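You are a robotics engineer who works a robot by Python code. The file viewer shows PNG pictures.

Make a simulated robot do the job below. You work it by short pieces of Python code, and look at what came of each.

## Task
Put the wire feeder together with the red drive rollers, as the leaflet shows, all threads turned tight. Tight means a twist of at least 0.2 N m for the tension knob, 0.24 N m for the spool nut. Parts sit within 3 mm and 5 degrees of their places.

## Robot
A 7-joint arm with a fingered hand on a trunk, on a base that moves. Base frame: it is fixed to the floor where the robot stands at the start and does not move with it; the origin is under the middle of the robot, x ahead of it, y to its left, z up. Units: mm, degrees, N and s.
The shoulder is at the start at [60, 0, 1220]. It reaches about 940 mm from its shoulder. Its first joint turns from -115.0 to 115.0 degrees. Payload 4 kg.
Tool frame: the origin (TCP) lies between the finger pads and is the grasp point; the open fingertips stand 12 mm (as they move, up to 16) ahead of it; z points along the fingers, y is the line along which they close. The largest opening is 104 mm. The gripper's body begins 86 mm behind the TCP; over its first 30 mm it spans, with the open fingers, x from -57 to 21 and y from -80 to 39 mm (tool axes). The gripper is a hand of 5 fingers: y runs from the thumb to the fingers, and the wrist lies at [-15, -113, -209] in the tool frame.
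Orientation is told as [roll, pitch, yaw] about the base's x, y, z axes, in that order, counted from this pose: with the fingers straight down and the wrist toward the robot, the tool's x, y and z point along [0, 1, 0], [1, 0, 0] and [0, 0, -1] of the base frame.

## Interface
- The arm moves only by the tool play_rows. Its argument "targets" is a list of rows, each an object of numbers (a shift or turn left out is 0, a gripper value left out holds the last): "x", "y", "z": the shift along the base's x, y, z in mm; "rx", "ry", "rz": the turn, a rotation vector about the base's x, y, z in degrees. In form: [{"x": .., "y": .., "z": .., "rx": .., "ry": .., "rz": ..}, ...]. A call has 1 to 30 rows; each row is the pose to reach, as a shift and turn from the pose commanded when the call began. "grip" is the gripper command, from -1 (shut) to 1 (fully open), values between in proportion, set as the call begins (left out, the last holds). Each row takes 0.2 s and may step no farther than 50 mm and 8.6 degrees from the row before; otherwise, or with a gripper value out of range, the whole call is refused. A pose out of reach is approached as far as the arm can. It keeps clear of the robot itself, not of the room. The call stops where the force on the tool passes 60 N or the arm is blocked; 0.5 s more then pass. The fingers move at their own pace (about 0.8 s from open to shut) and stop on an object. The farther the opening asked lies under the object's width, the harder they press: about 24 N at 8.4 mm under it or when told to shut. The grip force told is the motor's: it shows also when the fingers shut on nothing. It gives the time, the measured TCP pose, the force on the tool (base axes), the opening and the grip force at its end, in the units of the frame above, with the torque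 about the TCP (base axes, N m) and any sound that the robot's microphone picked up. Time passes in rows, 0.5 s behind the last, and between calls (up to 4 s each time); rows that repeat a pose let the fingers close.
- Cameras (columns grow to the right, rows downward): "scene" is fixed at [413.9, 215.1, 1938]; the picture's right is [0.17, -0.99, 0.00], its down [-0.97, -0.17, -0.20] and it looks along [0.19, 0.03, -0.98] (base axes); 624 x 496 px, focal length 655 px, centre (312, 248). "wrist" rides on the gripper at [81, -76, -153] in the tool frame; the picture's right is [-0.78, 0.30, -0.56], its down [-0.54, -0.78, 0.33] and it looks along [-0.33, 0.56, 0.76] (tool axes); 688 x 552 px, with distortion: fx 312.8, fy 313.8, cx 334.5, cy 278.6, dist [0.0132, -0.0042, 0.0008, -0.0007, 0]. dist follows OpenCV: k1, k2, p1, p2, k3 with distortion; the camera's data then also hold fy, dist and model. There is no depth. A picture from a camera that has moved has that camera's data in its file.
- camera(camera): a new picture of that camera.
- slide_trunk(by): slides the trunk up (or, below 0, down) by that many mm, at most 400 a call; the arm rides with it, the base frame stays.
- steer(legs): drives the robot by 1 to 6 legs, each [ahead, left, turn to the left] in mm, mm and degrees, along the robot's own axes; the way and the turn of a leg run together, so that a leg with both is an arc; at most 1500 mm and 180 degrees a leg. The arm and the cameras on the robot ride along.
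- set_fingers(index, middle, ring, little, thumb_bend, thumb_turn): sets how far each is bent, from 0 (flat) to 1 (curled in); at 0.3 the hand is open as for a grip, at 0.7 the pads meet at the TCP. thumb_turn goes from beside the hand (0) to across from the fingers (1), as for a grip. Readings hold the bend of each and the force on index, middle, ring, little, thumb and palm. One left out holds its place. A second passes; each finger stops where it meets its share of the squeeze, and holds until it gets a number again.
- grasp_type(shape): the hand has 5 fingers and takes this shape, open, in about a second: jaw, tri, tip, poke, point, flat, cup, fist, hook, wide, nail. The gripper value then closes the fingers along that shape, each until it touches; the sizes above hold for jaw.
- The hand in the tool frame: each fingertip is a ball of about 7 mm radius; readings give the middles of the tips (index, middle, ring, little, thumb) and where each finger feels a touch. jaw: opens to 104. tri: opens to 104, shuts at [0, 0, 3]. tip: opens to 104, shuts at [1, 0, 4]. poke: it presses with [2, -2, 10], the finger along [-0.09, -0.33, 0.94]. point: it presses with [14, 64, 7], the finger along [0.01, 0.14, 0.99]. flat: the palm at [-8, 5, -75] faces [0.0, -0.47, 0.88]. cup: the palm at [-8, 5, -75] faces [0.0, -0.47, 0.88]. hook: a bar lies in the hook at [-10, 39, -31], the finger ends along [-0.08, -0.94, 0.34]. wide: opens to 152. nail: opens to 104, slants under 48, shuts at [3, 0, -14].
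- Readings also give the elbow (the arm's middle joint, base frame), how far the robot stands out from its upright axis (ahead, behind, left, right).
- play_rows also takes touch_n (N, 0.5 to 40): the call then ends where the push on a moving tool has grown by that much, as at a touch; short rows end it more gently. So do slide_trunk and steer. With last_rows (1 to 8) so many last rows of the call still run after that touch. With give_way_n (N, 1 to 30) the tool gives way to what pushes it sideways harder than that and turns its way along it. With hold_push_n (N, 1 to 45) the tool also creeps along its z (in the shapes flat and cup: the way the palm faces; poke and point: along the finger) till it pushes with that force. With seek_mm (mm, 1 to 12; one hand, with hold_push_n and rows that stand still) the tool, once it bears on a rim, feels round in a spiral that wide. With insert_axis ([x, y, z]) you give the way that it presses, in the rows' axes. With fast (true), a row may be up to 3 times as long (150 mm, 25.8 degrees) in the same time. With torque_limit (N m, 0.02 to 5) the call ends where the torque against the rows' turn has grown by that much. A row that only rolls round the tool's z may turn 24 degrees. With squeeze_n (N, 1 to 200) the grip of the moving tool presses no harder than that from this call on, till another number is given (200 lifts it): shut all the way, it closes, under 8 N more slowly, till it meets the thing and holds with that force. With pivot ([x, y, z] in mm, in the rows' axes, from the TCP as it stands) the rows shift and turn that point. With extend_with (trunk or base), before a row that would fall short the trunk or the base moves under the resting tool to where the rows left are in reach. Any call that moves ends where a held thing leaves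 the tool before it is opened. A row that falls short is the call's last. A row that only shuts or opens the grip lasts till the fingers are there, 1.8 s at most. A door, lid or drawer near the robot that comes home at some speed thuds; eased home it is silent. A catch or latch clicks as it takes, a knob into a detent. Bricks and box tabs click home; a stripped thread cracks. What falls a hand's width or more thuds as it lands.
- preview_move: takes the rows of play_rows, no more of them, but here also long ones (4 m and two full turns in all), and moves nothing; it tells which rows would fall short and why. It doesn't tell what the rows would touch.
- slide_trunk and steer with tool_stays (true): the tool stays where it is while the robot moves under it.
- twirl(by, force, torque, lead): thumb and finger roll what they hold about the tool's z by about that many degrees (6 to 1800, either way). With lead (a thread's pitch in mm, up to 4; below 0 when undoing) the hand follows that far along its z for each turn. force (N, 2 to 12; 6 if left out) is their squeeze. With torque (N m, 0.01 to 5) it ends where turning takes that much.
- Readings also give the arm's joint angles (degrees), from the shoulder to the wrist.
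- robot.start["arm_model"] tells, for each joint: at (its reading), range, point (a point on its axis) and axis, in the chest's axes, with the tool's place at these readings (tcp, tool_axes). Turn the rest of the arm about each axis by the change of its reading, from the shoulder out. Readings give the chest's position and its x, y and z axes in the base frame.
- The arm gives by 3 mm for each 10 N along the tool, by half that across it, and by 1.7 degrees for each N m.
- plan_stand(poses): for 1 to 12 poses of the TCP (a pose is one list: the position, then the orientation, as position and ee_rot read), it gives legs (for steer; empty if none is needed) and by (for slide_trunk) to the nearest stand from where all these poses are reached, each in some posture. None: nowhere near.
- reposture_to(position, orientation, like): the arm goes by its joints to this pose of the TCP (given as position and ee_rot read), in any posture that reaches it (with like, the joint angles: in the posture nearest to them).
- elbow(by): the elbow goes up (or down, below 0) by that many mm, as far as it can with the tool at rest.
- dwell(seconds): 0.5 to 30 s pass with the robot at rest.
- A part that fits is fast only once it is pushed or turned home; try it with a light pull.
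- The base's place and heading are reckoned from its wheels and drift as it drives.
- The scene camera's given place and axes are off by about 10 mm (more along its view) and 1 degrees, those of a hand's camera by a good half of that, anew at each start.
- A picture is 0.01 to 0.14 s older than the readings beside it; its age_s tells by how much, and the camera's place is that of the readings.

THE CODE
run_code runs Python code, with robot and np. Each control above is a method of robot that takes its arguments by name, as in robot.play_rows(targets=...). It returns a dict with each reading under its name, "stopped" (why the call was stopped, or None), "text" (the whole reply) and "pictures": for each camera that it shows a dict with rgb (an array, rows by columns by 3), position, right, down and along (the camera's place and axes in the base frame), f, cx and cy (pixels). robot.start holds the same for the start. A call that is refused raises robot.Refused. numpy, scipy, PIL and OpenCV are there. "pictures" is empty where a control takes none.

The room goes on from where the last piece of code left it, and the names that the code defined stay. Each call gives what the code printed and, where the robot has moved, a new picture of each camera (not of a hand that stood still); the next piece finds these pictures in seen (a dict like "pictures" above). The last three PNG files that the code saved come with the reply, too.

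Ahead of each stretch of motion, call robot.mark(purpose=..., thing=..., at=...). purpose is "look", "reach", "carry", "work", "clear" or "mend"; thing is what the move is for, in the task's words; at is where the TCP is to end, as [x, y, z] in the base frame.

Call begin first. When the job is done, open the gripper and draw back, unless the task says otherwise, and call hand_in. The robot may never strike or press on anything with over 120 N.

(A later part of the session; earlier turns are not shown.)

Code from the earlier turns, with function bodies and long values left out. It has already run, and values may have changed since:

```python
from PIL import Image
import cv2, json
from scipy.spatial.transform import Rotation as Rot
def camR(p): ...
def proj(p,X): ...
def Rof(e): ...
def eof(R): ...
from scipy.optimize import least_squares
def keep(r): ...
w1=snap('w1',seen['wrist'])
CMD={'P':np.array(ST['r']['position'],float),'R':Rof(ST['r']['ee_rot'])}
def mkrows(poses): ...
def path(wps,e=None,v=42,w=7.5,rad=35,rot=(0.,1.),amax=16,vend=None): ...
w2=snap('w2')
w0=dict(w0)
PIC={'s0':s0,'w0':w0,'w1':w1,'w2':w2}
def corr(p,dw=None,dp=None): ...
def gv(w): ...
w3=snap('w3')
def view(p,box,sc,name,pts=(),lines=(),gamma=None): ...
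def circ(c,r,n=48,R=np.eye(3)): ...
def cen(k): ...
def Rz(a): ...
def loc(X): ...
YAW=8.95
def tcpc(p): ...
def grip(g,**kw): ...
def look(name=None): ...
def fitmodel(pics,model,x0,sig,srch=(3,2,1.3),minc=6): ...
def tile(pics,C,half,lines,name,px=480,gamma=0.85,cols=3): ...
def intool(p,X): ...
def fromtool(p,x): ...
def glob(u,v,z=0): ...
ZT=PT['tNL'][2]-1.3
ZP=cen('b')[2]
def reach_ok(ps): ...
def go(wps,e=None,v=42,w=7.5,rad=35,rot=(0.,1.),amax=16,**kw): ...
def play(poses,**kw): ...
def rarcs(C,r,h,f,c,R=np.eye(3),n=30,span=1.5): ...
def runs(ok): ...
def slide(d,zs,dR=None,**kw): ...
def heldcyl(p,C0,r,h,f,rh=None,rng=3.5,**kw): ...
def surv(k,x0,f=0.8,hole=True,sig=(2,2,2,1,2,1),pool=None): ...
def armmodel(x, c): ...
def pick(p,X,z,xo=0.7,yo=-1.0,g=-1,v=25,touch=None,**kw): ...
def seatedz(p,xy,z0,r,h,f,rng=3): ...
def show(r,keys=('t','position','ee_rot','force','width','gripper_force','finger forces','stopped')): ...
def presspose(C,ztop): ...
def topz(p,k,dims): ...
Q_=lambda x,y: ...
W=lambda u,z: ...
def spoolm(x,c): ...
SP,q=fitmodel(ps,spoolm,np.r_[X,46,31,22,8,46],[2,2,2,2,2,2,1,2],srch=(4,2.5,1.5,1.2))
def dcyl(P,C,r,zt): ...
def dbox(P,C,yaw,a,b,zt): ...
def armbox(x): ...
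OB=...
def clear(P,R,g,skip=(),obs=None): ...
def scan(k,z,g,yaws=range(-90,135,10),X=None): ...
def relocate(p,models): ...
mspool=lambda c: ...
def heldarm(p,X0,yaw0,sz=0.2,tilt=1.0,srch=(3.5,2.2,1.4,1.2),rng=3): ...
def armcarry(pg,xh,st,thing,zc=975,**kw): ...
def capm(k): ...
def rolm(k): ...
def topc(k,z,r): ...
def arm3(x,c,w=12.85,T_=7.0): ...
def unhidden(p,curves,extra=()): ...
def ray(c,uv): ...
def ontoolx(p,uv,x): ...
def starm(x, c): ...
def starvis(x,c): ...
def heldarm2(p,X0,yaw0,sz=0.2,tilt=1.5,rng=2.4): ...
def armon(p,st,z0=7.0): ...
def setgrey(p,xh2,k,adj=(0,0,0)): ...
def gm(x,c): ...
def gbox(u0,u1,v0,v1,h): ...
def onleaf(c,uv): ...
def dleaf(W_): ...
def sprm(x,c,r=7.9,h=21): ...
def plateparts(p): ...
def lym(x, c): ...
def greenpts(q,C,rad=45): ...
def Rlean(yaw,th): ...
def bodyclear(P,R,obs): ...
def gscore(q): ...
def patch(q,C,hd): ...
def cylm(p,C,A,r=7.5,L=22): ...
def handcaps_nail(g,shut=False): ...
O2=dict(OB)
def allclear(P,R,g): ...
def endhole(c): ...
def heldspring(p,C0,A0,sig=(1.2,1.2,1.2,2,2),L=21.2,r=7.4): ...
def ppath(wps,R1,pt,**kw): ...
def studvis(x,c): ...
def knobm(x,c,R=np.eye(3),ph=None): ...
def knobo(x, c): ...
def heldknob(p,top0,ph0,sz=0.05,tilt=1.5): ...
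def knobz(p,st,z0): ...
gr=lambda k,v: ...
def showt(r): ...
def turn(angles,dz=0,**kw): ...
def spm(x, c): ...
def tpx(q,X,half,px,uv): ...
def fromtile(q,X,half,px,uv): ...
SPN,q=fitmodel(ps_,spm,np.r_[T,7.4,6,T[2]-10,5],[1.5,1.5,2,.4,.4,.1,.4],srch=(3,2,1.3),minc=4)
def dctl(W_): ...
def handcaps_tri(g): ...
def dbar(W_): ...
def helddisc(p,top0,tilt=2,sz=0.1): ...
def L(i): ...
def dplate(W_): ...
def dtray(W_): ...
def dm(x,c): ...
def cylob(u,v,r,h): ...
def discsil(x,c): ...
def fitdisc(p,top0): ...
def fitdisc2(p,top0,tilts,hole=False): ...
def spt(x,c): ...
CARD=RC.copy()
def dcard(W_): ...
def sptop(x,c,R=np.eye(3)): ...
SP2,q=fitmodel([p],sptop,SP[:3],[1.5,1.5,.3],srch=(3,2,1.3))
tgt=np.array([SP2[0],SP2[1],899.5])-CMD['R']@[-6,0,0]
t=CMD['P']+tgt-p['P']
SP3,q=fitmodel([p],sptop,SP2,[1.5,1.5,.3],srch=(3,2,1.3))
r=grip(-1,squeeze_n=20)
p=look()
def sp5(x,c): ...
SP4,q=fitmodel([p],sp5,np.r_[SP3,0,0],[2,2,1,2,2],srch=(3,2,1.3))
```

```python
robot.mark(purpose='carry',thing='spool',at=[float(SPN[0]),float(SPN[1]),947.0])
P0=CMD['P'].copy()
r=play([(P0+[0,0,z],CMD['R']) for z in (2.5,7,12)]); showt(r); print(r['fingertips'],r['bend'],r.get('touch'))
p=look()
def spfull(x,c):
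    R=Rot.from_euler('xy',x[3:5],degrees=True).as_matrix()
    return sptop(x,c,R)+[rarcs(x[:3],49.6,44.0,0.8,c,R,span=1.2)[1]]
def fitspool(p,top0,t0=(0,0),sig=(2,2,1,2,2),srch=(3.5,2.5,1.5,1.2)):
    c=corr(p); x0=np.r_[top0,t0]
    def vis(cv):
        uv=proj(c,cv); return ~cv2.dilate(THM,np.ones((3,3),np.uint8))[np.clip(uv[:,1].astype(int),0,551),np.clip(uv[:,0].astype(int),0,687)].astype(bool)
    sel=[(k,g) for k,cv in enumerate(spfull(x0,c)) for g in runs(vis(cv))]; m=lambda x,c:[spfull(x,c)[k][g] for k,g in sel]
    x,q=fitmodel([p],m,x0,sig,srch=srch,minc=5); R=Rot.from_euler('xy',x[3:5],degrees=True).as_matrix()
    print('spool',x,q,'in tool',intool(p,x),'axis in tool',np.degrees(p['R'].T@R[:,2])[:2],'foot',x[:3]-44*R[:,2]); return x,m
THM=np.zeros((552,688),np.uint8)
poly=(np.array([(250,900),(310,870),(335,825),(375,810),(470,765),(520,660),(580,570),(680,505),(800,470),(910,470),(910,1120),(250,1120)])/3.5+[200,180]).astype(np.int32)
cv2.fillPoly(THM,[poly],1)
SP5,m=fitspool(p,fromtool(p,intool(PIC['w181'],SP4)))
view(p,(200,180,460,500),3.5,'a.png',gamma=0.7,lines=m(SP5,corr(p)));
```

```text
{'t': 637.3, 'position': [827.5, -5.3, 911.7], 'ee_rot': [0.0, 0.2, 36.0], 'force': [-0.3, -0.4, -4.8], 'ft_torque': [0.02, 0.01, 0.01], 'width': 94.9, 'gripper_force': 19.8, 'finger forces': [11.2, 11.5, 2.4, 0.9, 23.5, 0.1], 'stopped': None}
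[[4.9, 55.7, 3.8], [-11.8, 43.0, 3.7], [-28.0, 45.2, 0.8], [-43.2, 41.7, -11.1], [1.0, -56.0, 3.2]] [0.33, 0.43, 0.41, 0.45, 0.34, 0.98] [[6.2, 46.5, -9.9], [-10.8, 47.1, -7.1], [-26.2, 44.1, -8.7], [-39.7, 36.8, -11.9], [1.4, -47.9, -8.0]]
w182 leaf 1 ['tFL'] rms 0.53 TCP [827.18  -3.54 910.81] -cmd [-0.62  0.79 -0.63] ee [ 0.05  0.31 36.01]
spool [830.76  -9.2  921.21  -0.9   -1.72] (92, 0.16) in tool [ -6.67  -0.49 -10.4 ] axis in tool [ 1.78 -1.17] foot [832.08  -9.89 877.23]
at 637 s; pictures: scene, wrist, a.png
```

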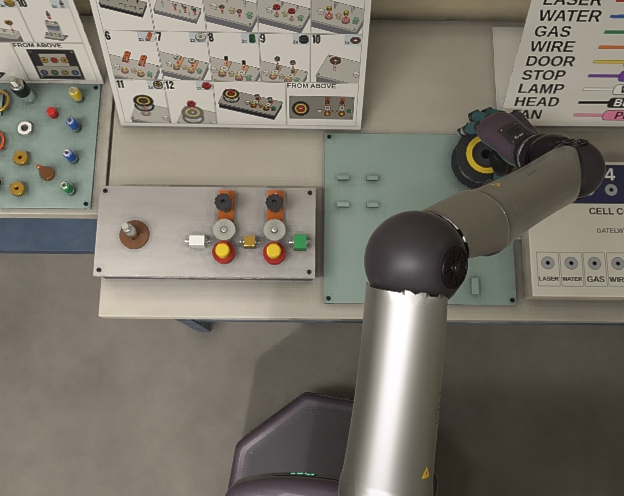

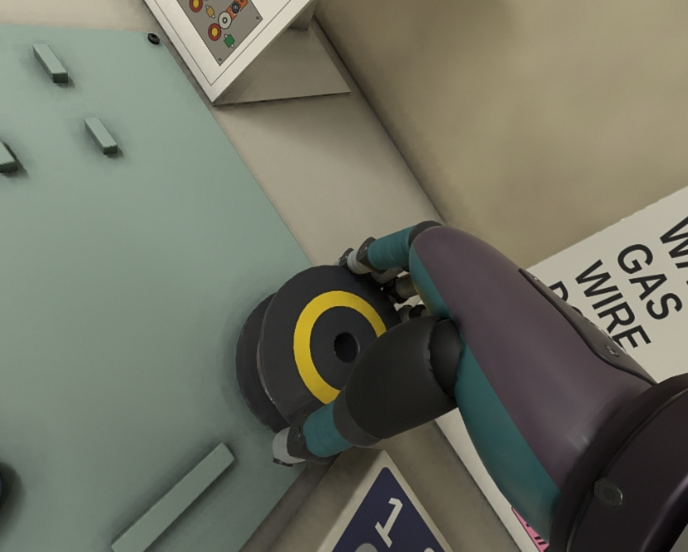

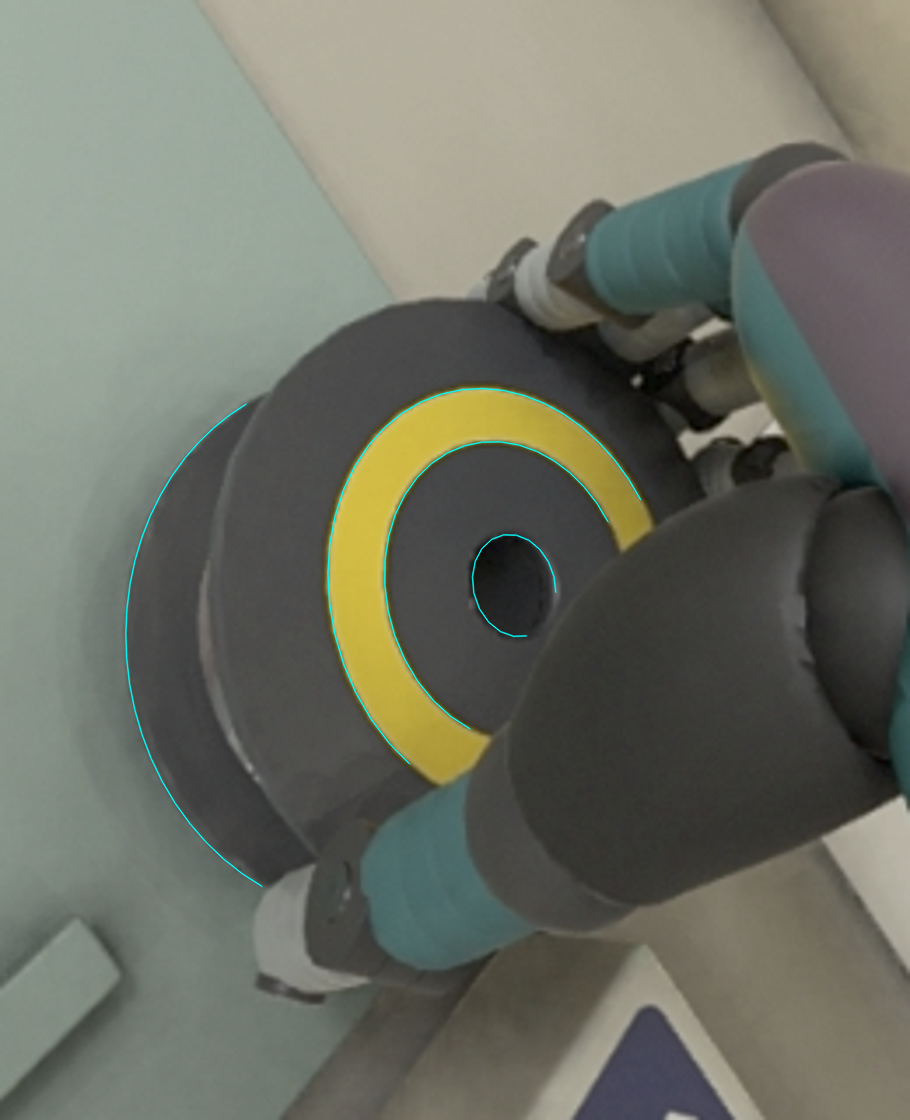

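```python
x_,_=fitspool(PIC['w180'],SP3); x2_,_=fitspool(PIC['w179'],SP2) 
def handcaps_jaw(g):
    F={'index':[((5,g,4),7),((6,g+3,-14),9),((8,g+4,-40),10),((11,29,-79),11)],'middle':[((-11,g-8,4),7),((-11,g+3,-14),9),((-10,g+6,-40),10),((-9,30,-75),11)],
       'ring':[((-28,g-8,1),7),((-28,g+1,-16),9),((-28,g+2,-42),10),((-28,26,-77),11)],'little':[((-43,g-12,-11),7),((-44,g-4,-26),8.5),((-45,g-8,-50),9),((-46,20,-83),11)],
       'thumb':[((1,-g,3),8),((1,-g-3,-14),10),((0,-g+2,-46),14),((2,-23,-86),20)]}
    out=[]
    for nm,F_ in F.items():
        for (a,ra),(b,rb) in zip(F_,F_[1:]):
            for s in np.linspace(0,1,6): out.append((nm,np.array(a)+(np.array(b)-np.array(a))*s,ra+(rb-ra)*s))
    return out
handcaps=handcaps_jaw
Rs=Rot.from_euler('xy',SP5[3:5],degrees=True).as_matrix()
ax_t=p['R'].T@Rs[:,2]; top_t=intool(p,SP5); foot_t=top_t-44*ax_t
print(ax_t,top_t,foot_t)
```

```text
spool [831.82 -10.19 910.39  -0.06   0.51] (96, 0.16) in tool [ -6.89   0.4  -11.07] axis in tool [-0.32  0.01] foot [831.43 -10.24 866.39]
spool [831.26  -8.48 911.15   0.05   0.49] (118, 0.16) in tool [-5.94 -0.64 18.41] axis in tool [-0.25 -0.01] foot [830.88  -8.45 867.15]
[ 0.03 -0.02 -1.  ] [ -6.67  -0.49 -10.4 ] [-8.04  0.41 33.57]
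at 637 s; pictures: none, as the robot has not moved
```

```python
Rend=Rot.from_euler('xy',[0.9,2.2],degrees=True).as_matrix()@CMD['R']
OFFS=np.array([0.4,-1.2,-1.0])
tend=np.array([SPN[0],SPN[1],SPN[2]+6])-Rend@foot_t-OFFS
print(tend,loc(tend),loc(CMD['P']))
wps=[glob(148,-190,935-ZP),glob(146,70,968-ZP),glob(92,150,tend[2]+4-ZP),tend]
ps=path(wps,Rend,v=30,w=5,rad=60,rot=(0.1,0.8),amax=7); print(len(ps))
spts=np.vstack([circ(foot_t,50,36),circ(foot_t,30,24),circ(foot_t,12,12),circ(top_t,50,36)])
for P_,R_ in ps:
    Wd=spts@R_.T+P_
    print(loc(P_).round(),clear(P_,R_,56,('tray','spool')),allclear(P_,R_,56)[1],min((round(float(f(Wd).min()),1),k) for k,f in OB.items() if k not in('spool','tray')))
print(robot.preview_move(targets=mkrows(ps))['text'])
```

```text
[ 600.45  539.36 1007.51] [  9.37 193.53  98.13] [ 149.37 -378.91    2.06]
28
[ 149. -375.    2.] (30.0, 'bar', 'thumb') (58.3, 'card') (20.3, 'ctl')
[ 149. -366.    4.] (31.1, 'bar', 'thumb') (63.2, 'card') (23.0, 'bar')
[ 149. -349.    6.] (35.4, 'bar', 'thumb') (73.6, 'card') (28.2, 'bar')
[ 149. -326.    9.] (49.4, 'bar', 'thumb') (91.1, 'card') (40.3, 'bar')
[ 149. -298.   12.] (72.7, 'bar', 'thumb') (97.1, 'spool') (48.5, 'rail1')
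[ 149. -269.   16.] (61.7, 'leaflet', 'index') (100.9, 'spool') (26.1, 'rail1')
[ 148. -240.   19.] (44.8, 'leaflet', 'index') (107.0, 'spool') (21.0, 'rail1')
[ 148. -211.   23.] (39.9, 'leaflet', 'middle') (99.0, 'leaflet') (24.6, 'rail1')
[ 148. -183.   27.] (37.0, 'leaflet', 'ring') (86.9, 'leaflet') (28.1, 'rail1')
[ 148. -154.   30.] (39.1, 'leaflet', 'ring') (83.4, 'leaflet') (29.1, 'plate')
[ 147. -125.   34.] (41.3, 'leaflet', 'ring') (85.3, 'leaflet') (12.3, 'plate')
[147. -96.  38.] (30.5, 'plate', 'thumb') (87.3, 'leaflet') (7.5, 'plate')
[147. -67.  41.] (30.9, 'plate', 'thumb') (83.6, 'knobR') (10.1, 'plate')
[147. -38.  45.] (10.5, 'aR', 'thumb') (81.6, 'knobR') (7.3, 'aR')
[147. -10.  49.] (8.9, 'aR', 'thumb') (85.4, 'knobR') (10.5, 'aR')
[146.  19.  52.] (22.2, 'aR', 'thumb') (92.6, 'knobL') (11.3, 'aL')
[143.  47.  58.] (15.7, 'plate', 'thumb') (94.8, 'knobL') (3.6, 'aL')
[136.  75.  65.] (12.8, 'plate', 'thumb') (102.6, 'knobL') (3.5, 'aL')
[125. 100.  75.] (23.8, 'plate', 'thumb') (112.8, 'plate') (13.8, 'aL')
[110. 122.  86.] (46.9, 'knobL', 'thumb') (120.9, 'knobL') (25.3, 'plate')
[ 91. 142.  94.] (64.0, 'gW', 'thumb') (129.0, 'knobL') (35.6, 'plate')
[ 72. 158.  98.] (51.2, 'plate', 'thumb') (134.4, 'plate') (13.7, 'plate')
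[ 53. 170. 100.] (43.7, 'plate', 'thumb') (131.0, 'plate') (10.0, 'plate')
[ 38. 179. 100.] (41.5, 'plate', 'thumb') (128.7, 'plate') (8.9, 'plate')
[ 26. 185.  99.] (44.0, 'plate', 'thumb') (128.1, 'plate') (7.5, 'plate')
[ 17. 190.  98.] (47.9, 'plate', 'thumb') (128.2, 'plate') (6.9, 'plate')
[ 11. 193.  98.] (45.9, 'plate', 'middle') (128.3, 'plate') (6.4, 'plate')
[  9. 194.  98.] (44.7, 'plate', 'middle') (128.4, 'plate') (6.0, 'plate')
every row is in reach
fingertips at the last pose, as now bent (base frame): [[640.0, 576.0, 1003.0], [641.0, 555.0, 1003.0], [653.0, 543.0, 1005.0], [659.0, 528.0, 1017.0], [554.0, 507.0, 1006.0]]
at 637 s; pictures: scene, wrist
```

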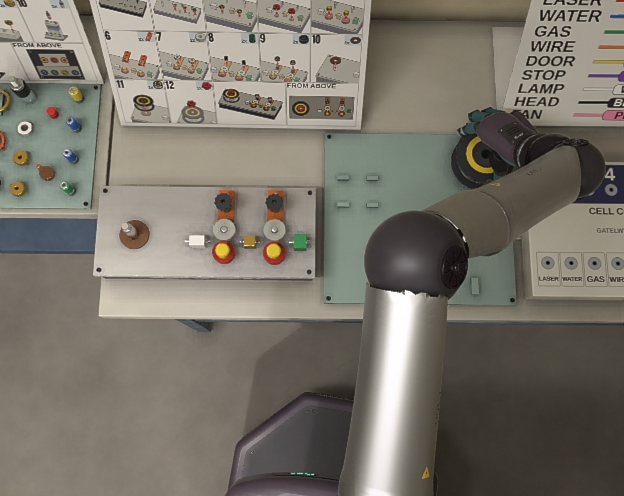

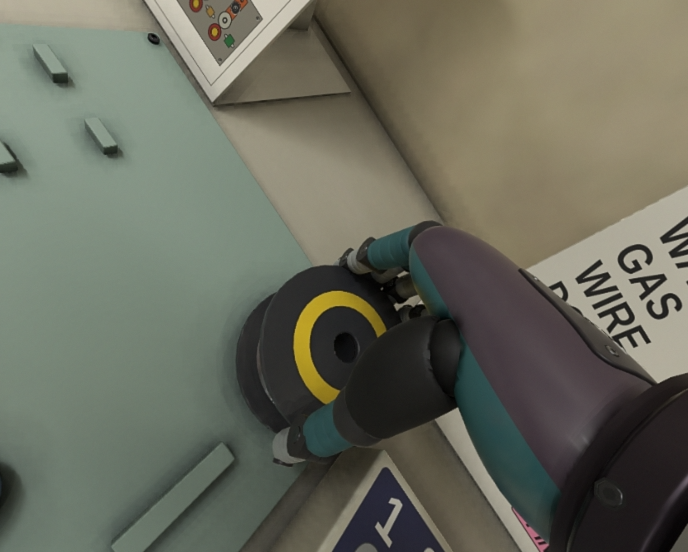

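```python
wps=[glob(160,-180,944-ZP),glob(158,70,980-ZP),glob(95,152,tend[2]+5-ZP),tend]
ps=path(wps,Rend,v=31,w=5,rad=60,rot=(0.1,0.8),amax=7); print(len(ps))
w1_=min(clear(P_,R_,56,('tray','spool')) for P_,R_ in ps); w2_=min(min((round(float(f(spts@R_.T+P_).min()),1),k) for k,f in OB.items() if k not in('spool','tray')) for P_,R_ in ps[:-7]); print(w1_,w2_)
assert w1_[0]>15 and w2_[0]>14 and len(ps)<=30
reach_ok(ps)
r=play(ps); showt(r); print(r['fingertips'],r.get('touch'),r['joint angles'])
p=look(); SP6,m=fitspool(p,fromtool(p,top_t),(0,0.5))
view(p,(200,180,460,500),3.5,'a.png',gamma=0.7,lines=m(SP6,corr(p)));
```

```text
27
(21.9, 'aR', 'thumb') (16.5, 'aL')
{'t': 640.7, 'position': [784.2, 327.8, 966.4], 'ee_rot': [1.1, 0.7, 36.0], 'force': [-1.7, -0.4, 2.2], 'ft_torque': [-0.02, 0.04, -0.02], 'width': 0.0, 'gripper_force': 0.0, 'finger forces': [0.0, 0.1, 0.1, 0.0, 2.8, 0.1], 'stopped': 'stopped in row 15: the held thing left the tool; the commanded pose is now the measured one'}
[[7.0, 10.5, 3.5], [-11.4, 1.4, 3.9], [-27.7, 16.9, 0.1], [-42.3, 34.7, -9.8], [1.4, -6.1, 3.3]] [None, None, None, None, [-1.5, -5.9, 8.5]] [-40.8, 61.0, -41.3, 84.8, -84.7, -39.1, 94.0]
w183 leaf 16 ['pFR'] rms 0.08 TCP [784.54 326.97 965.76] -cmd [ 0.34 -0.83 -0.64] ee [ 1.1   0.73 35.97]
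spool [788.92 322.44 975.78  -1.36   1.47] (42, 0.19) in tool [ -6.05   0.75 -10.15] axis in tool [1.34 1.26] foot [787.79 321.39 931.81]
at 641 s; pictures: scene, wrist, a.png
```

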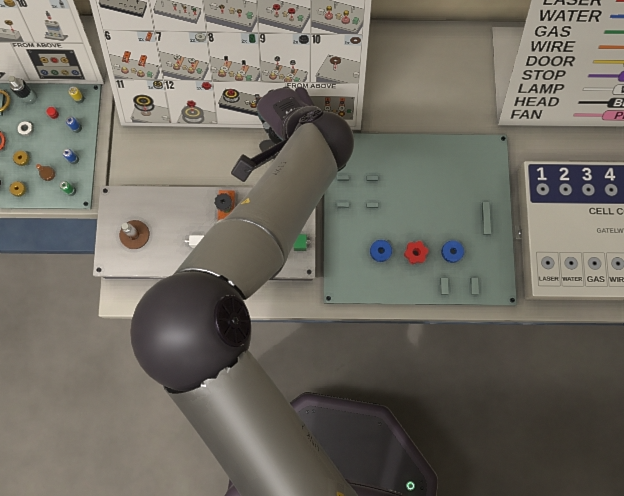

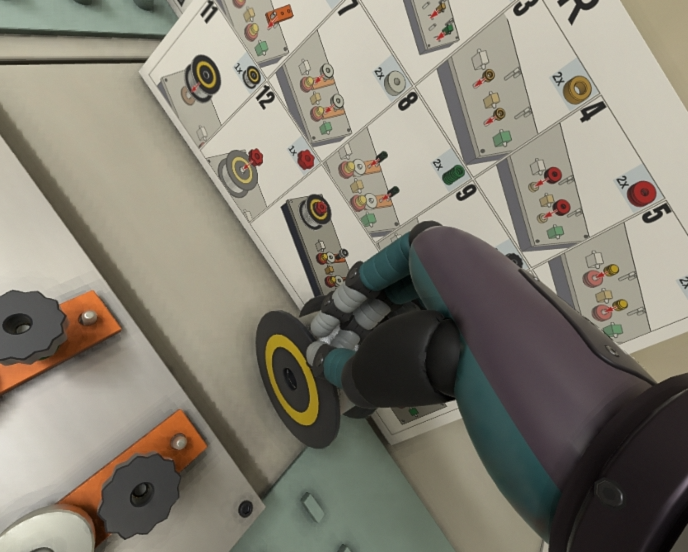

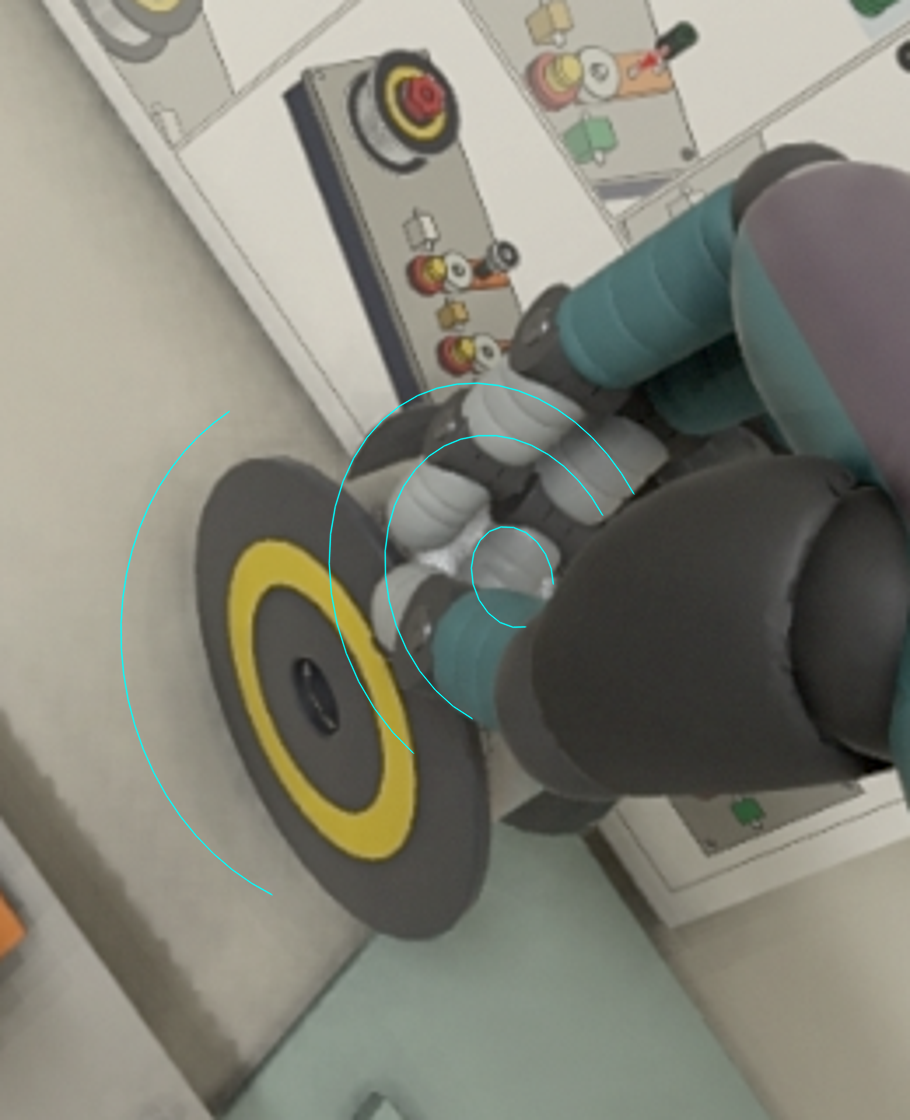

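```python
print(r['text'])
q_=robot.camera(camera='wrist')['pictures']['wrist']; print(np.abs(q_['rgb'].astype(int)-p['rgb']).mean())
def spR(x): 
    # x[3]: azimuth of the axis (local, deg), x[4]: elevation
    az=np.radians(x[3]+YAW); el=np.radians(x[4]); a=np.array([np.cos(el)*np.cos(az),np.cos(el)*np.sin(az),np.sin(el)])
    b=np.array([-np.sin(az),np.cos(az),0]); return np.c_[b,np.cross(a,b),a]
def spe(x,c): R=spR(x); return [circ(x[:3],SP[4],48,R),circ(x[:3],SP[5],40,R)]
pts={'yo':[(272,540),(236,570),(231,620),(255,720),(310,810),(375,858),(412,815),(410,745),(385,670),(335,580)],
     'yi':[(280,585),(254,615),(262,690),(310,770),(355,812),(382,775),(365,690),(325,615)],
     'rim':[(265,458),(205,510),(197,580),(225,700),(290,830),(360,915),(420,940),(478,880),(489,800),(330,485)]}
c=corr(p)
def f(x):
    R=spR(x); res=[]
    for k,rr in(('yo',SP[4]),('yi',SP[5]),('rim',49.5)):
        cv=proj(c,circ(x[:3],rr,720,R)); U=np.array(pts[k])/3.5+[200,180]-0.5
        res+=list(np.linalg.norm(cv[None]-U[:,None],axis=2).min(1))
    return res
for az in(150,180,210):
  for el in(0,20):
    o,d=ray(c,(317/3.5+200,697/3.5+180)); X0=o+d*230
    s_=least_squares(f,np.r_[X0,az,el],diff_step=1e-3); print(s_.x,round(s_.cost,2),loc(s_.x[:3]))
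Image.fromarray(seen['scene']['rgb']).crop((180,40,420,280)).resize((960,960),Image.BICUBIC).save('b.png')
```

```text
t: 640.7
position: [784.2, 327.8, 966.4]
ee_rot: [1.1, 0.7, 36.0]
force: [-1.7, -0.4, 2.2]
ft_torque: [-0.02, 0.04, -0.02]
width: 0.0
gripper_force: 0.0
shape: wide
bend: [0.68, 0.71, 0.62, 0.48, 0.71, 1.0]
finger forces: [0.0, 0.1, 0.1, 0.0, 2.8, 0.1]
fingertips: [[7.0, 10.5, 3.5], [-11.4, 1.4, 3.9], [-27.7, 16.9, 0.1], [-42.3, 34.7, -9.8], [1.4, -6.1, 3.3]]
touch: [-, -, -, -, [-1.5, -5.9, 8.5]]
joint angles: [-40.8, 61.0, -41.3, 84.8, -84.7, -39.1, 94.0]
elbow: [436.6, 319.9, 1391.0]
joints allow a turn about the tool's z of: [30.0, -100.0]
trunk travel left (down, up): [-802.0, 188.0]
robot x, y, heading: [146.3, 120.0, 0.2]
stands out: [705.0, 276.0, 278.0, 276.0]
chest position: [147.3, 120.3, 1221.3]
chest axes: [[1.0, 0.0007, -0.002], [-0.0007, 1.0, -0.0008], [0.002, 0.0008, 1.0]]
stopped in row 15: the held thing left the tool; the commanded pose is now the measured one
2.5785620997640715
[779.3  312.98 910.52 165.19  -0.77] 18.97 [150.82 -57.92   1.15]
[778.71 313.17 911.72 165.3   -1.04] 18.92 [150.27 -57.64   2.34]
[779.25 313.02 910.64 165.2   -0.77] 18.93 [150.78 -57.87   1.26]
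[778.69 313.2  911.77 165.3   -1.01] 18.91 [150.25 -57.6    2.39]
[778.7  313.19 911.74 165.29  -1.01] 18.9 [150.26 -57.61   2.36]
[778.68 313.2  911.8  165.31  -1.04] 18.9 [150.24 -57.6    2.42]
at 641 s; pictures: b.png
```

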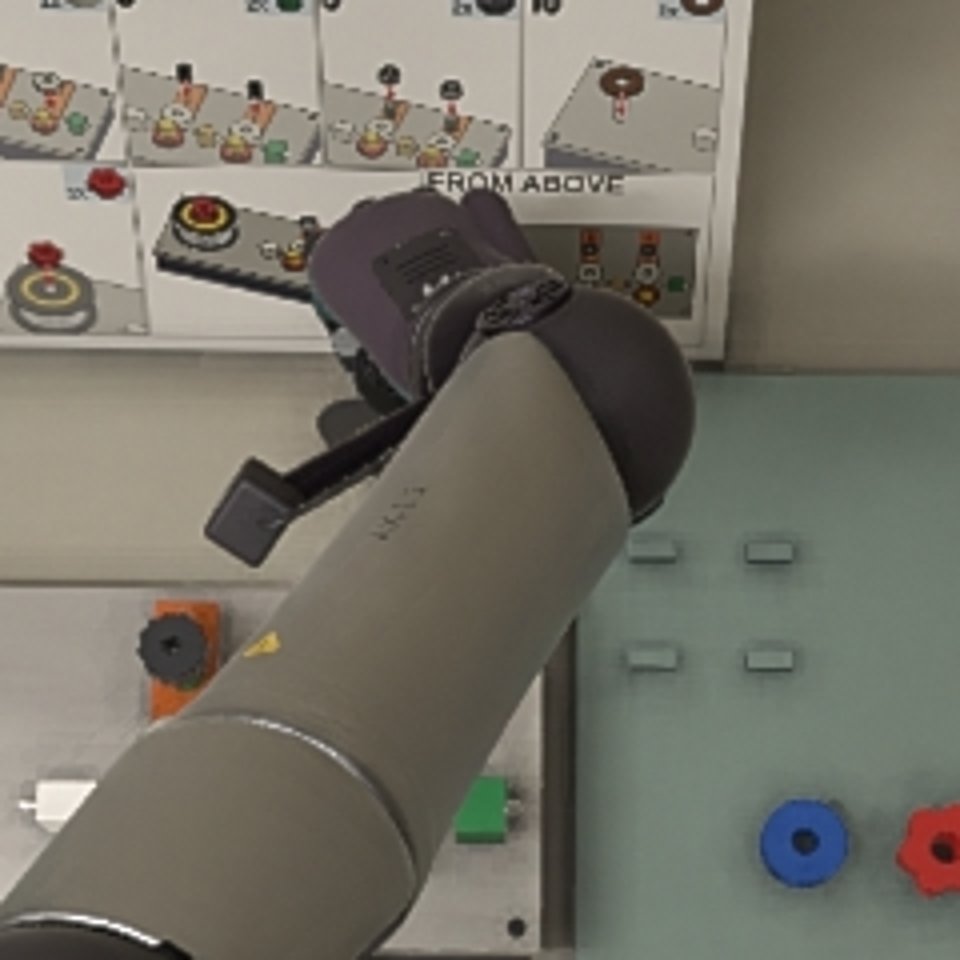

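```python
xe=np.r_[779.0,313.1,910.8,165.25,-0.8]
def spe2(x,c):
    R=spR(x); a=R[:,2]
    return [circ(x[:3],SP[4],48,R),circ(x[:3],SP[5],40,R),circ(x[:3],49.5,64,R),circ(x[:3]-44*a,49.5,64,R)]
xe,q=fitmodel([p],lambda x,c:spe2(x,c)[:2],xe,[2,2,1,2,.3],srch=(2,1.5,1.2)); print(xe,q,loc(xe[:3]))
a_=view(p,(230,260,420,470),4.5,None,gamma=0.7,lines=spe2(xe,corr(p)))
# winding radius and flange thickness from the standing pictures
def wm(rw,tf): return [circ([SP[0],SP[1],ZT+tf],rw,64),circ([SP[0],SP[1],SP[2]-tf],49.5,64),circ([SP[0],SP[1],SP[2]],49.5,64)]
Image.fromarray(a_).save('a.png')
tile([PIC['w75'],PIC['w167'],PIC['w172']],[SP[0],SP[1],ZT+22],70,lambda c:wm(38,3),'b.png',px=520);
```

```text
[779.08 312.79 909.34 164.35   0.  ] (90, 0.08) [150.58 -58.07  -0.04]
at 641 s; pictures: a.png, b.png
```

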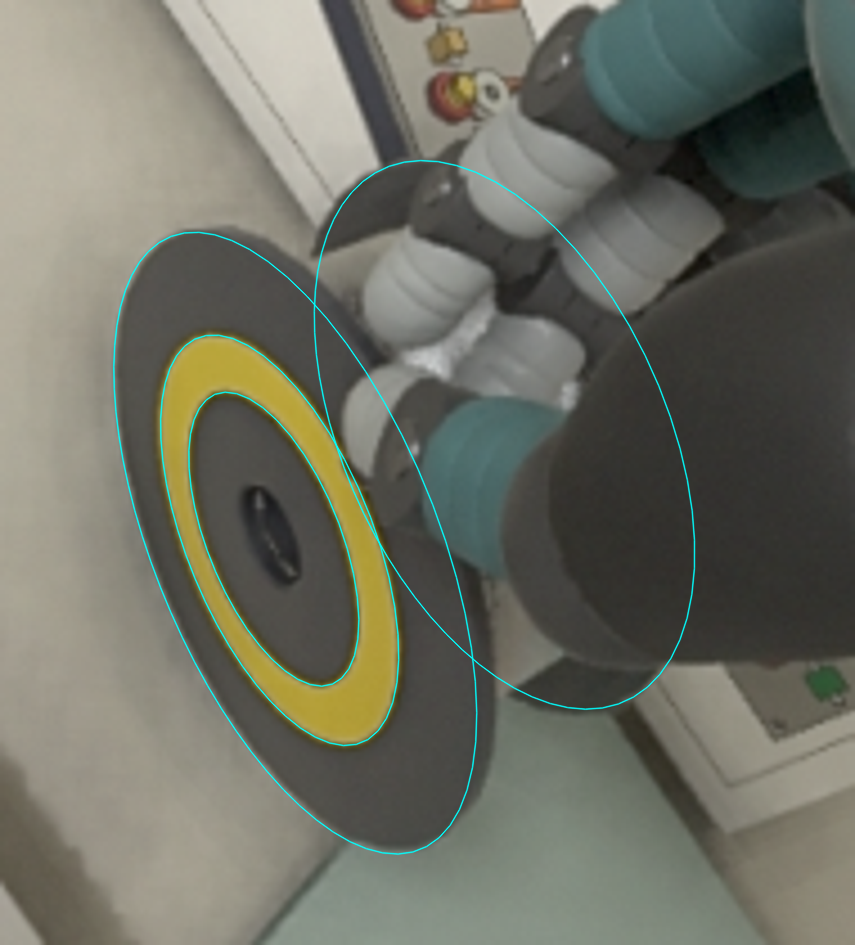

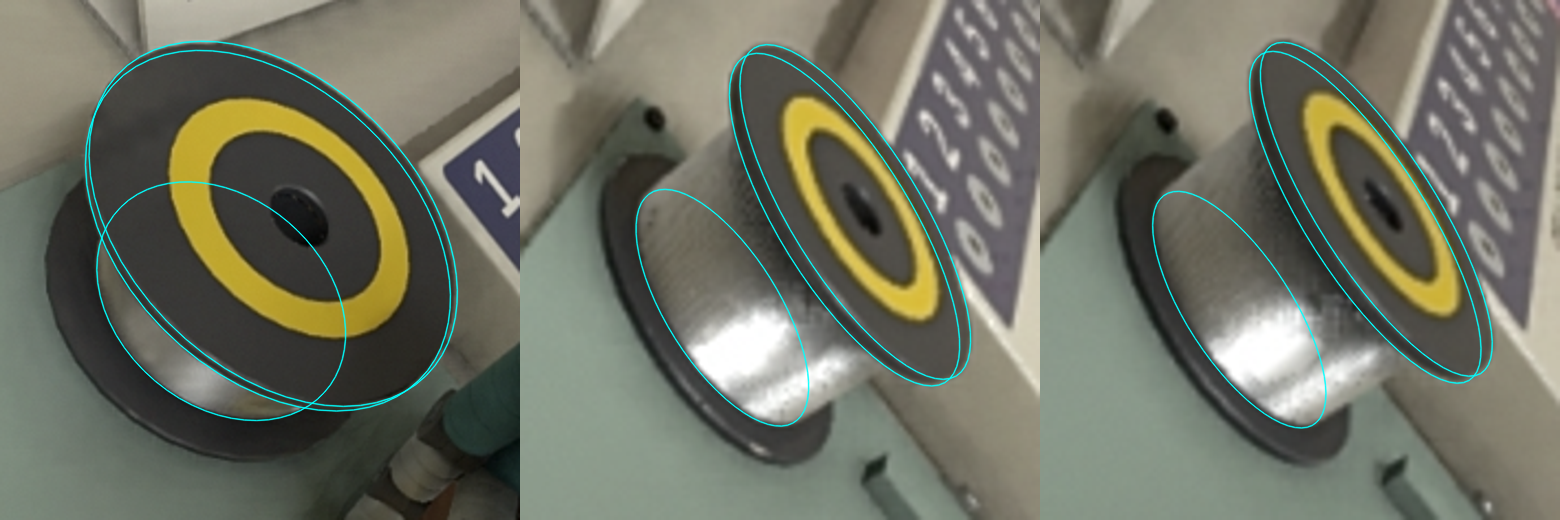

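```python
ZTB=860.3
handcaps=handcaps_tri
a_=spR(xe)[:,2]; yaw0=xe[3]+YAW-180
Pg=xe[:3]-1.9*a_; Pg[2]=958.
Rg0=Rof([0,0,yaw0]); print(Pg,yaw0)
P2=glob(153,-58,958-ZP); R2=Rof([0,0,YAW+90])
def laid(P2,R2,phi,d=42.1):
    yv=R2[:,1].copy(); yv[2]=0; yv/=np.linalg.norm(yv); piv=np.r_[(P2+d*yv)[:2],ZTB]; ax=np.cross([0,0,1],yv)
    Q=Rot.from_rotvec(ax*np.radians(phi)).as_matrix(); return piv+Q@(P2-piv),Q@R2
seq=[(CMD['P']+[0,0,25],CMD['R']),(Pg+[0,0,30],Rg0),(Pg,Rg0)]+[(Pg+(P2-Pg)*s,Rof([0,0,yaw0+(YAW+90-yaw0)*s])) for s in(.25,.5,.75,1)]+[laid(P2,R2,f) for f in(15,30,45,55,65,75,85)]
print(robot.preview_move(targets=mkrows(seq))['text'])
OB['table']=lambda W_:W_[:,2]-ZTB
for P_,R_ in seq: print(loc(P_).round(),eof(R_).round(),clear(P_,R_,9,('tray','spool')),allclear(P_,R_,9)[1],'wrist',loc(P_+R_@[-15,-113,-209]).round())
```

```text
[780.97 312.57 958.  ] -6.702687311874598
would fall short: row 12, 13, 14 (row 12: joint 4 at its end (1 is at the shoulder); short by 9.0 mm and 4.0 degrees; no clear posture reaches the last pose from here; it does with the base 200.0 mm ahead and 0.0 to the left; with extend_with the robot looks for a place from which the rows are in reach)
fingertips at the last pose, as now bent (base frame): [[755.0, 442.0, 900.0], [772.0, 444.0, 906.0], [787.0, 452.0, 893.0], [799.0, 467.0, 875.0], [760.0, 442.0, 916.0]]
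[158. -44.  82.] [ 1.  1. 36.] (68.0, 'aR', 'thumb') (100.7, 'leaflet') wrist [  68. -111.  292.]
[152. -59.  79.] [ 0.  0. -7.] (62.1, 'aR', 'thumb') (115.9, 'knobR') wrist [ 40. -43. 288.]
[152. -59.  49.] [ 0.  0. -7.] (46.3, 'aR', 'thumb') (86.3, 'plate') wrist [ 40. -43. 258.]
[153. -58.  49.] [ 0.  0. 20.] (47.6, 'aR', 'thumb') (83.7, 'knobR') wrist [ 44. -94. 258.]
[153. -58.  49.] [ 0.  0. 46.] (51.0, 'aR', 'thumb') (86.5, 'leaflet') wrist [  72. -139.  258.]
[153. -58.  49.] [ 0.  0. 73.] (51.4, 'aR', 'index') (84.2, 'leaflet') wrist [ 116. -166.  258.]
[153. -58.  49.] [ 0.  0. 99.] (47.1, 'aR', 'index') (93.3, 'leaflet') wrist [ 168. -171.  258.]
[153. -31.  56.] [ 0. 15. 99.] (50.0, 'aR', 'index') (92.2, 'leaflet') wrist [168. -86. 287.]
[153.  -4.  57.] [ 0. 30. 99.] (53.1, 'aL', 'index') (83.7, 'leaflet') wrist [168.   3. 294.]
[153.  23.  50.] [ 0. 45. 99.] (45.1, 'aL', 'index') (69.7, 'leaflet') wrist [168.  91. 277.]
[153.  40.  41.] [-0. 55. 99.] (44.3, 'aL', 'index') (57.8, 'leaflet') wrist [168. 146. 254.]
[153.  55.  30.] [-0. 65. 99.] (42.1, 'plate', 'index') (44.1, 'leaflet') wrist [168. 197. 221.]
[153.  68.  17.] [-0. 75. 99.] (35.1, 'table', 'middle') (29.2, 'leaflet') wrist [168. 240. 180.]
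[153.  78.   1.] [ 0. 85. 99.] (13.0, 'table', 'middle') (13.5, 'leaflet') wrist [168. 276. 132.]
at 641 s; pictures: scene, wrist
```

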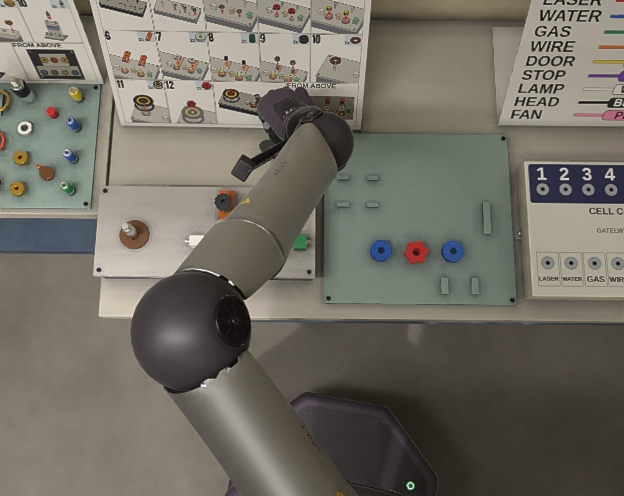

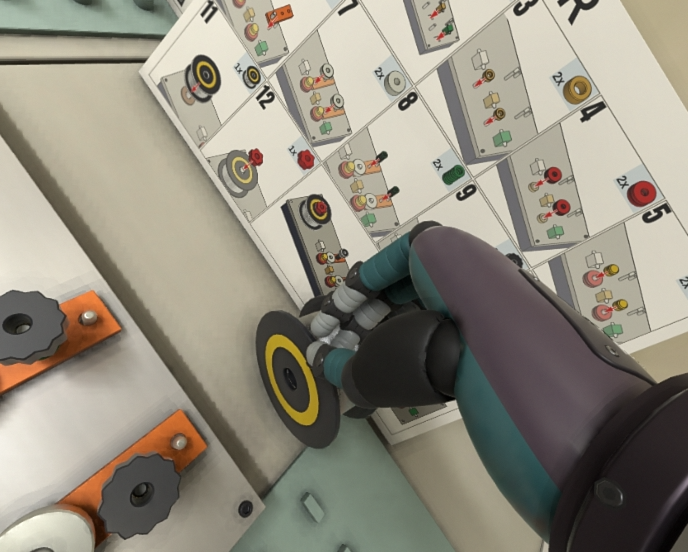

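```python
robot.mark(purpose='mend',thing='spool',at=[float(v) for v in Pg])
P0=CMD['P'].copy()
ps=[(P0+[0,0,1.5],CMD['R']),(P0+[0,0,5],CMD['R'])]
CMD['P']=P0+[0,0,5]; ps+=path([P0+[0,0,20],Pg+[0.0,1.0,24]],Rg0,v=20,w=7,rad=8,rot=(0.25,1.0),amax=10); CMD['P']=P0
reach_ok(ps); r=play(ps); show(r)
r=keep(robot.grasp_type(shape='tri')); show(r); print(r['fingertips'],r['joint angles'])
p=look()
xe2,q=fitmodel([p],lambda x,c:spe2(x,c)[:2],xe,[3,3,1,3,.3],srch=(4,3,2,1.2)); print(xe2,q,loc(xe2[:3]),intool(p,xe2))
view(p,(200,240,420,470),4.5,'a.png',gamma=0.7,lines=spe2(xe2,corr(p)));
```

```text
{'t': 643.7, 'position': [781.9, 313.9, 981.8], 'ee_rot': [0.0, -0.3, -6.6], 'force': [-0.2, 0.4, 0.1], 'width': 0.0, 'gripper_force': 19.7, 'finger forces': [0.0, 0.0, 0.1, 0.0, 0.0, 0.0], 'stopped': None}
{'t': 644.6, 'position': [781.8, 314.1, 981.9], 'ee_rot': [0.0, -0.3, -6.5], 'force': [-0.5, 0.4, -0.4], 'width': 97.0, 'gripper_force': 0.2, 'finger forces': [0.1, 0.0, 0.1, 0.0, 0.0, 0.0], 'stopped': None}
[[8.5, 55.1, 4.0], [-8.8, 55.4, 4.7], [-25.1, -6.7, -53.0], [-35.5, -10.1, -55.7], [-0.1, -54.4, 3.4]] [-59.0, 66.6, -57.9, 89.2, -103.5, -24.9, 159.6]
w184 leaf 20 [] rms 0.12 TCP [780.65 313.56 980.58] -cmd [-0.31 -0.01 -1.42] ee [-0.1  -0.16 -6.49]
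[779.56 316.58 909.05 164.35   0.05] (90, 0.08) [151.64 -54.4   -0.33] [ 2.99 -1.62 71.52]
at 645 s; pictures: scene, wrist, a.png
```

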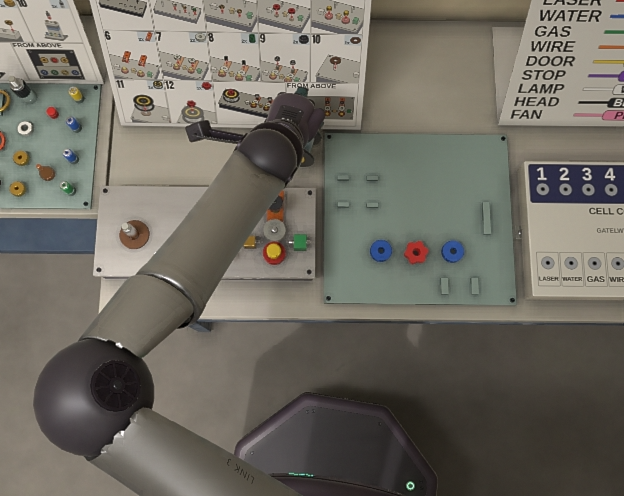

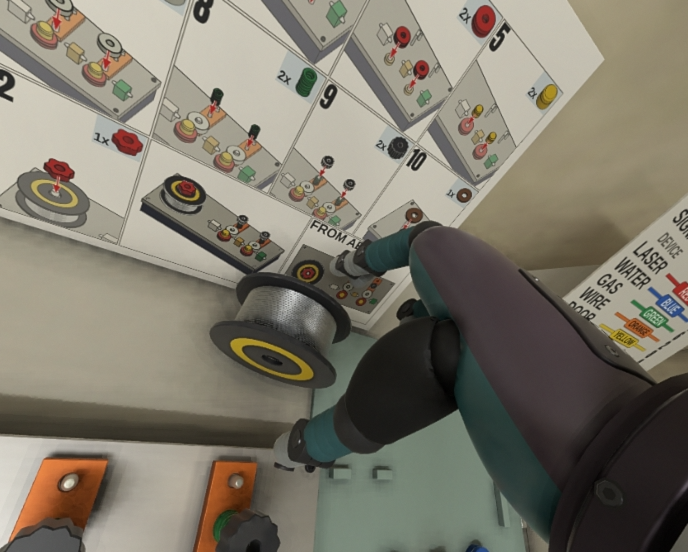

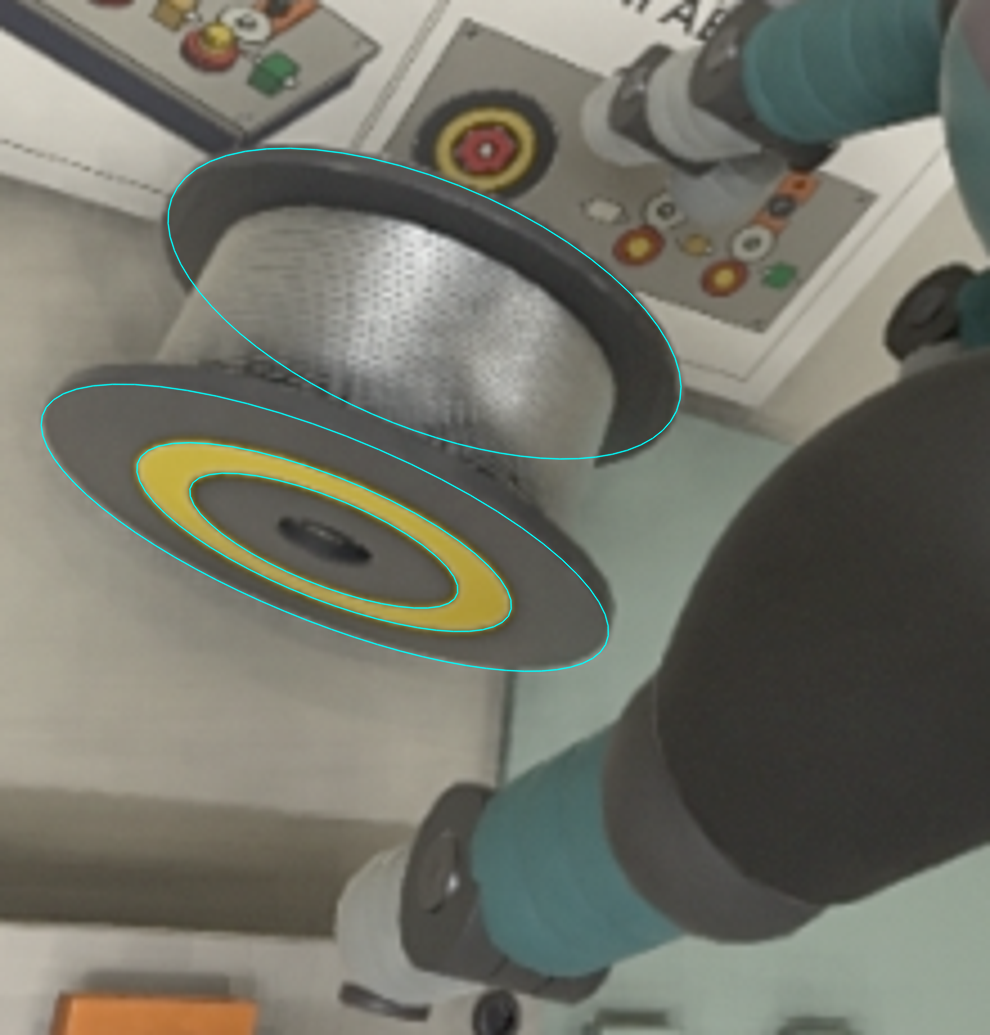

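```python
p=look()
xe3,q=fitmodel([p],lambda x,c:spe2(x,c)[:2],xe2,[3,3,1,3,.3],srch=(4,3,2,1.2)); print(xe3,q,loc(xe3[:3]),intool(p,xe3))
if np.linalg.norm(xe3[:2]-xe2[:2])<0.7 and q[0]>70:
    a_=spR(xe3)[:,2]; Pg=xe3[:3]-1.9*a_; Pg[2]=xe3[2]+44.2+4.0
    d=Pg-p['P']; print(d)
    zs=[1,2.5,5,10,15,19,21,22.3]+[-d[2]]
    zs=[z for z in zs[:-1] if z<zs[-1]-0.8]+[zs[-1]]
    r=slide(d,zs,grip=gv(20),touch_n=2.0); show(r); print(r['fingertips'],r.get('touch'))
    p=look(); xe4,q=fitmodel([p],lambda x,c:spe2(x,c)[:2],xe3,[3,3,1,3,.3],srch=(4,3,2,1.2)); print(xe4,q,loc(xe4[:3]),intool(p,xe4))
    view(p,(200,240,420,470),4.5,'a.png',gamma=0.7,lines=spe2(xe4,corr(p))[:3])
```

```text
w185 leaf 20 [] rms 0.12 TCP [780.69 313.56 980.56] -cmd [-0.28 -0.01 -1.44] ee [-0.09 -0.15 -6.49]
[779.58 316.55 908.95 164.34   0.07] (90, 0.08) [151.66 -54.43  -0.43] [ 2.96 -1.63 71.6 ]
[  0.78   2.77 -23.41]
{'t': 648.5, 'position': [783.0, 315.2, 958.8], 'ee_rot': [0.0, -0.2, -6.5], 'force': [-0.2, -0.3, 0.0], 'width': 20.5, 'gripper_force': 0.1, 'finger forces': [0.1, 0.0, 0.0, 0.1, 0.0, 0.0], 'stopped': "stopped in row 9: the force on the tool changed by as much as was asked; the commanded pose now lies on the row's line, as far along as the tool got"}
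[[9.3, 17.9, 3.9], [-9.2, 16.7, 4.1], [-24.6, -7.6, -55.3], [-36.0, -8.1, -62.2], [0.4, -18.6, 2.9]] None
w186 leaf 18 ['pFR'] rms 0.10 TCP [781.58 315.52 958.02] -cmd [-0.17 -0.82 -0.78] ee [-0.1  -0.08 -6.51]
[779.89 322.18 908.91 164.31   0.05] (73, 0.09) [152.84 -48.92  -0.47] [ 6.51 -2.5  49.1 ]
at 648 s; pictures: scene, wrist, a.png
```

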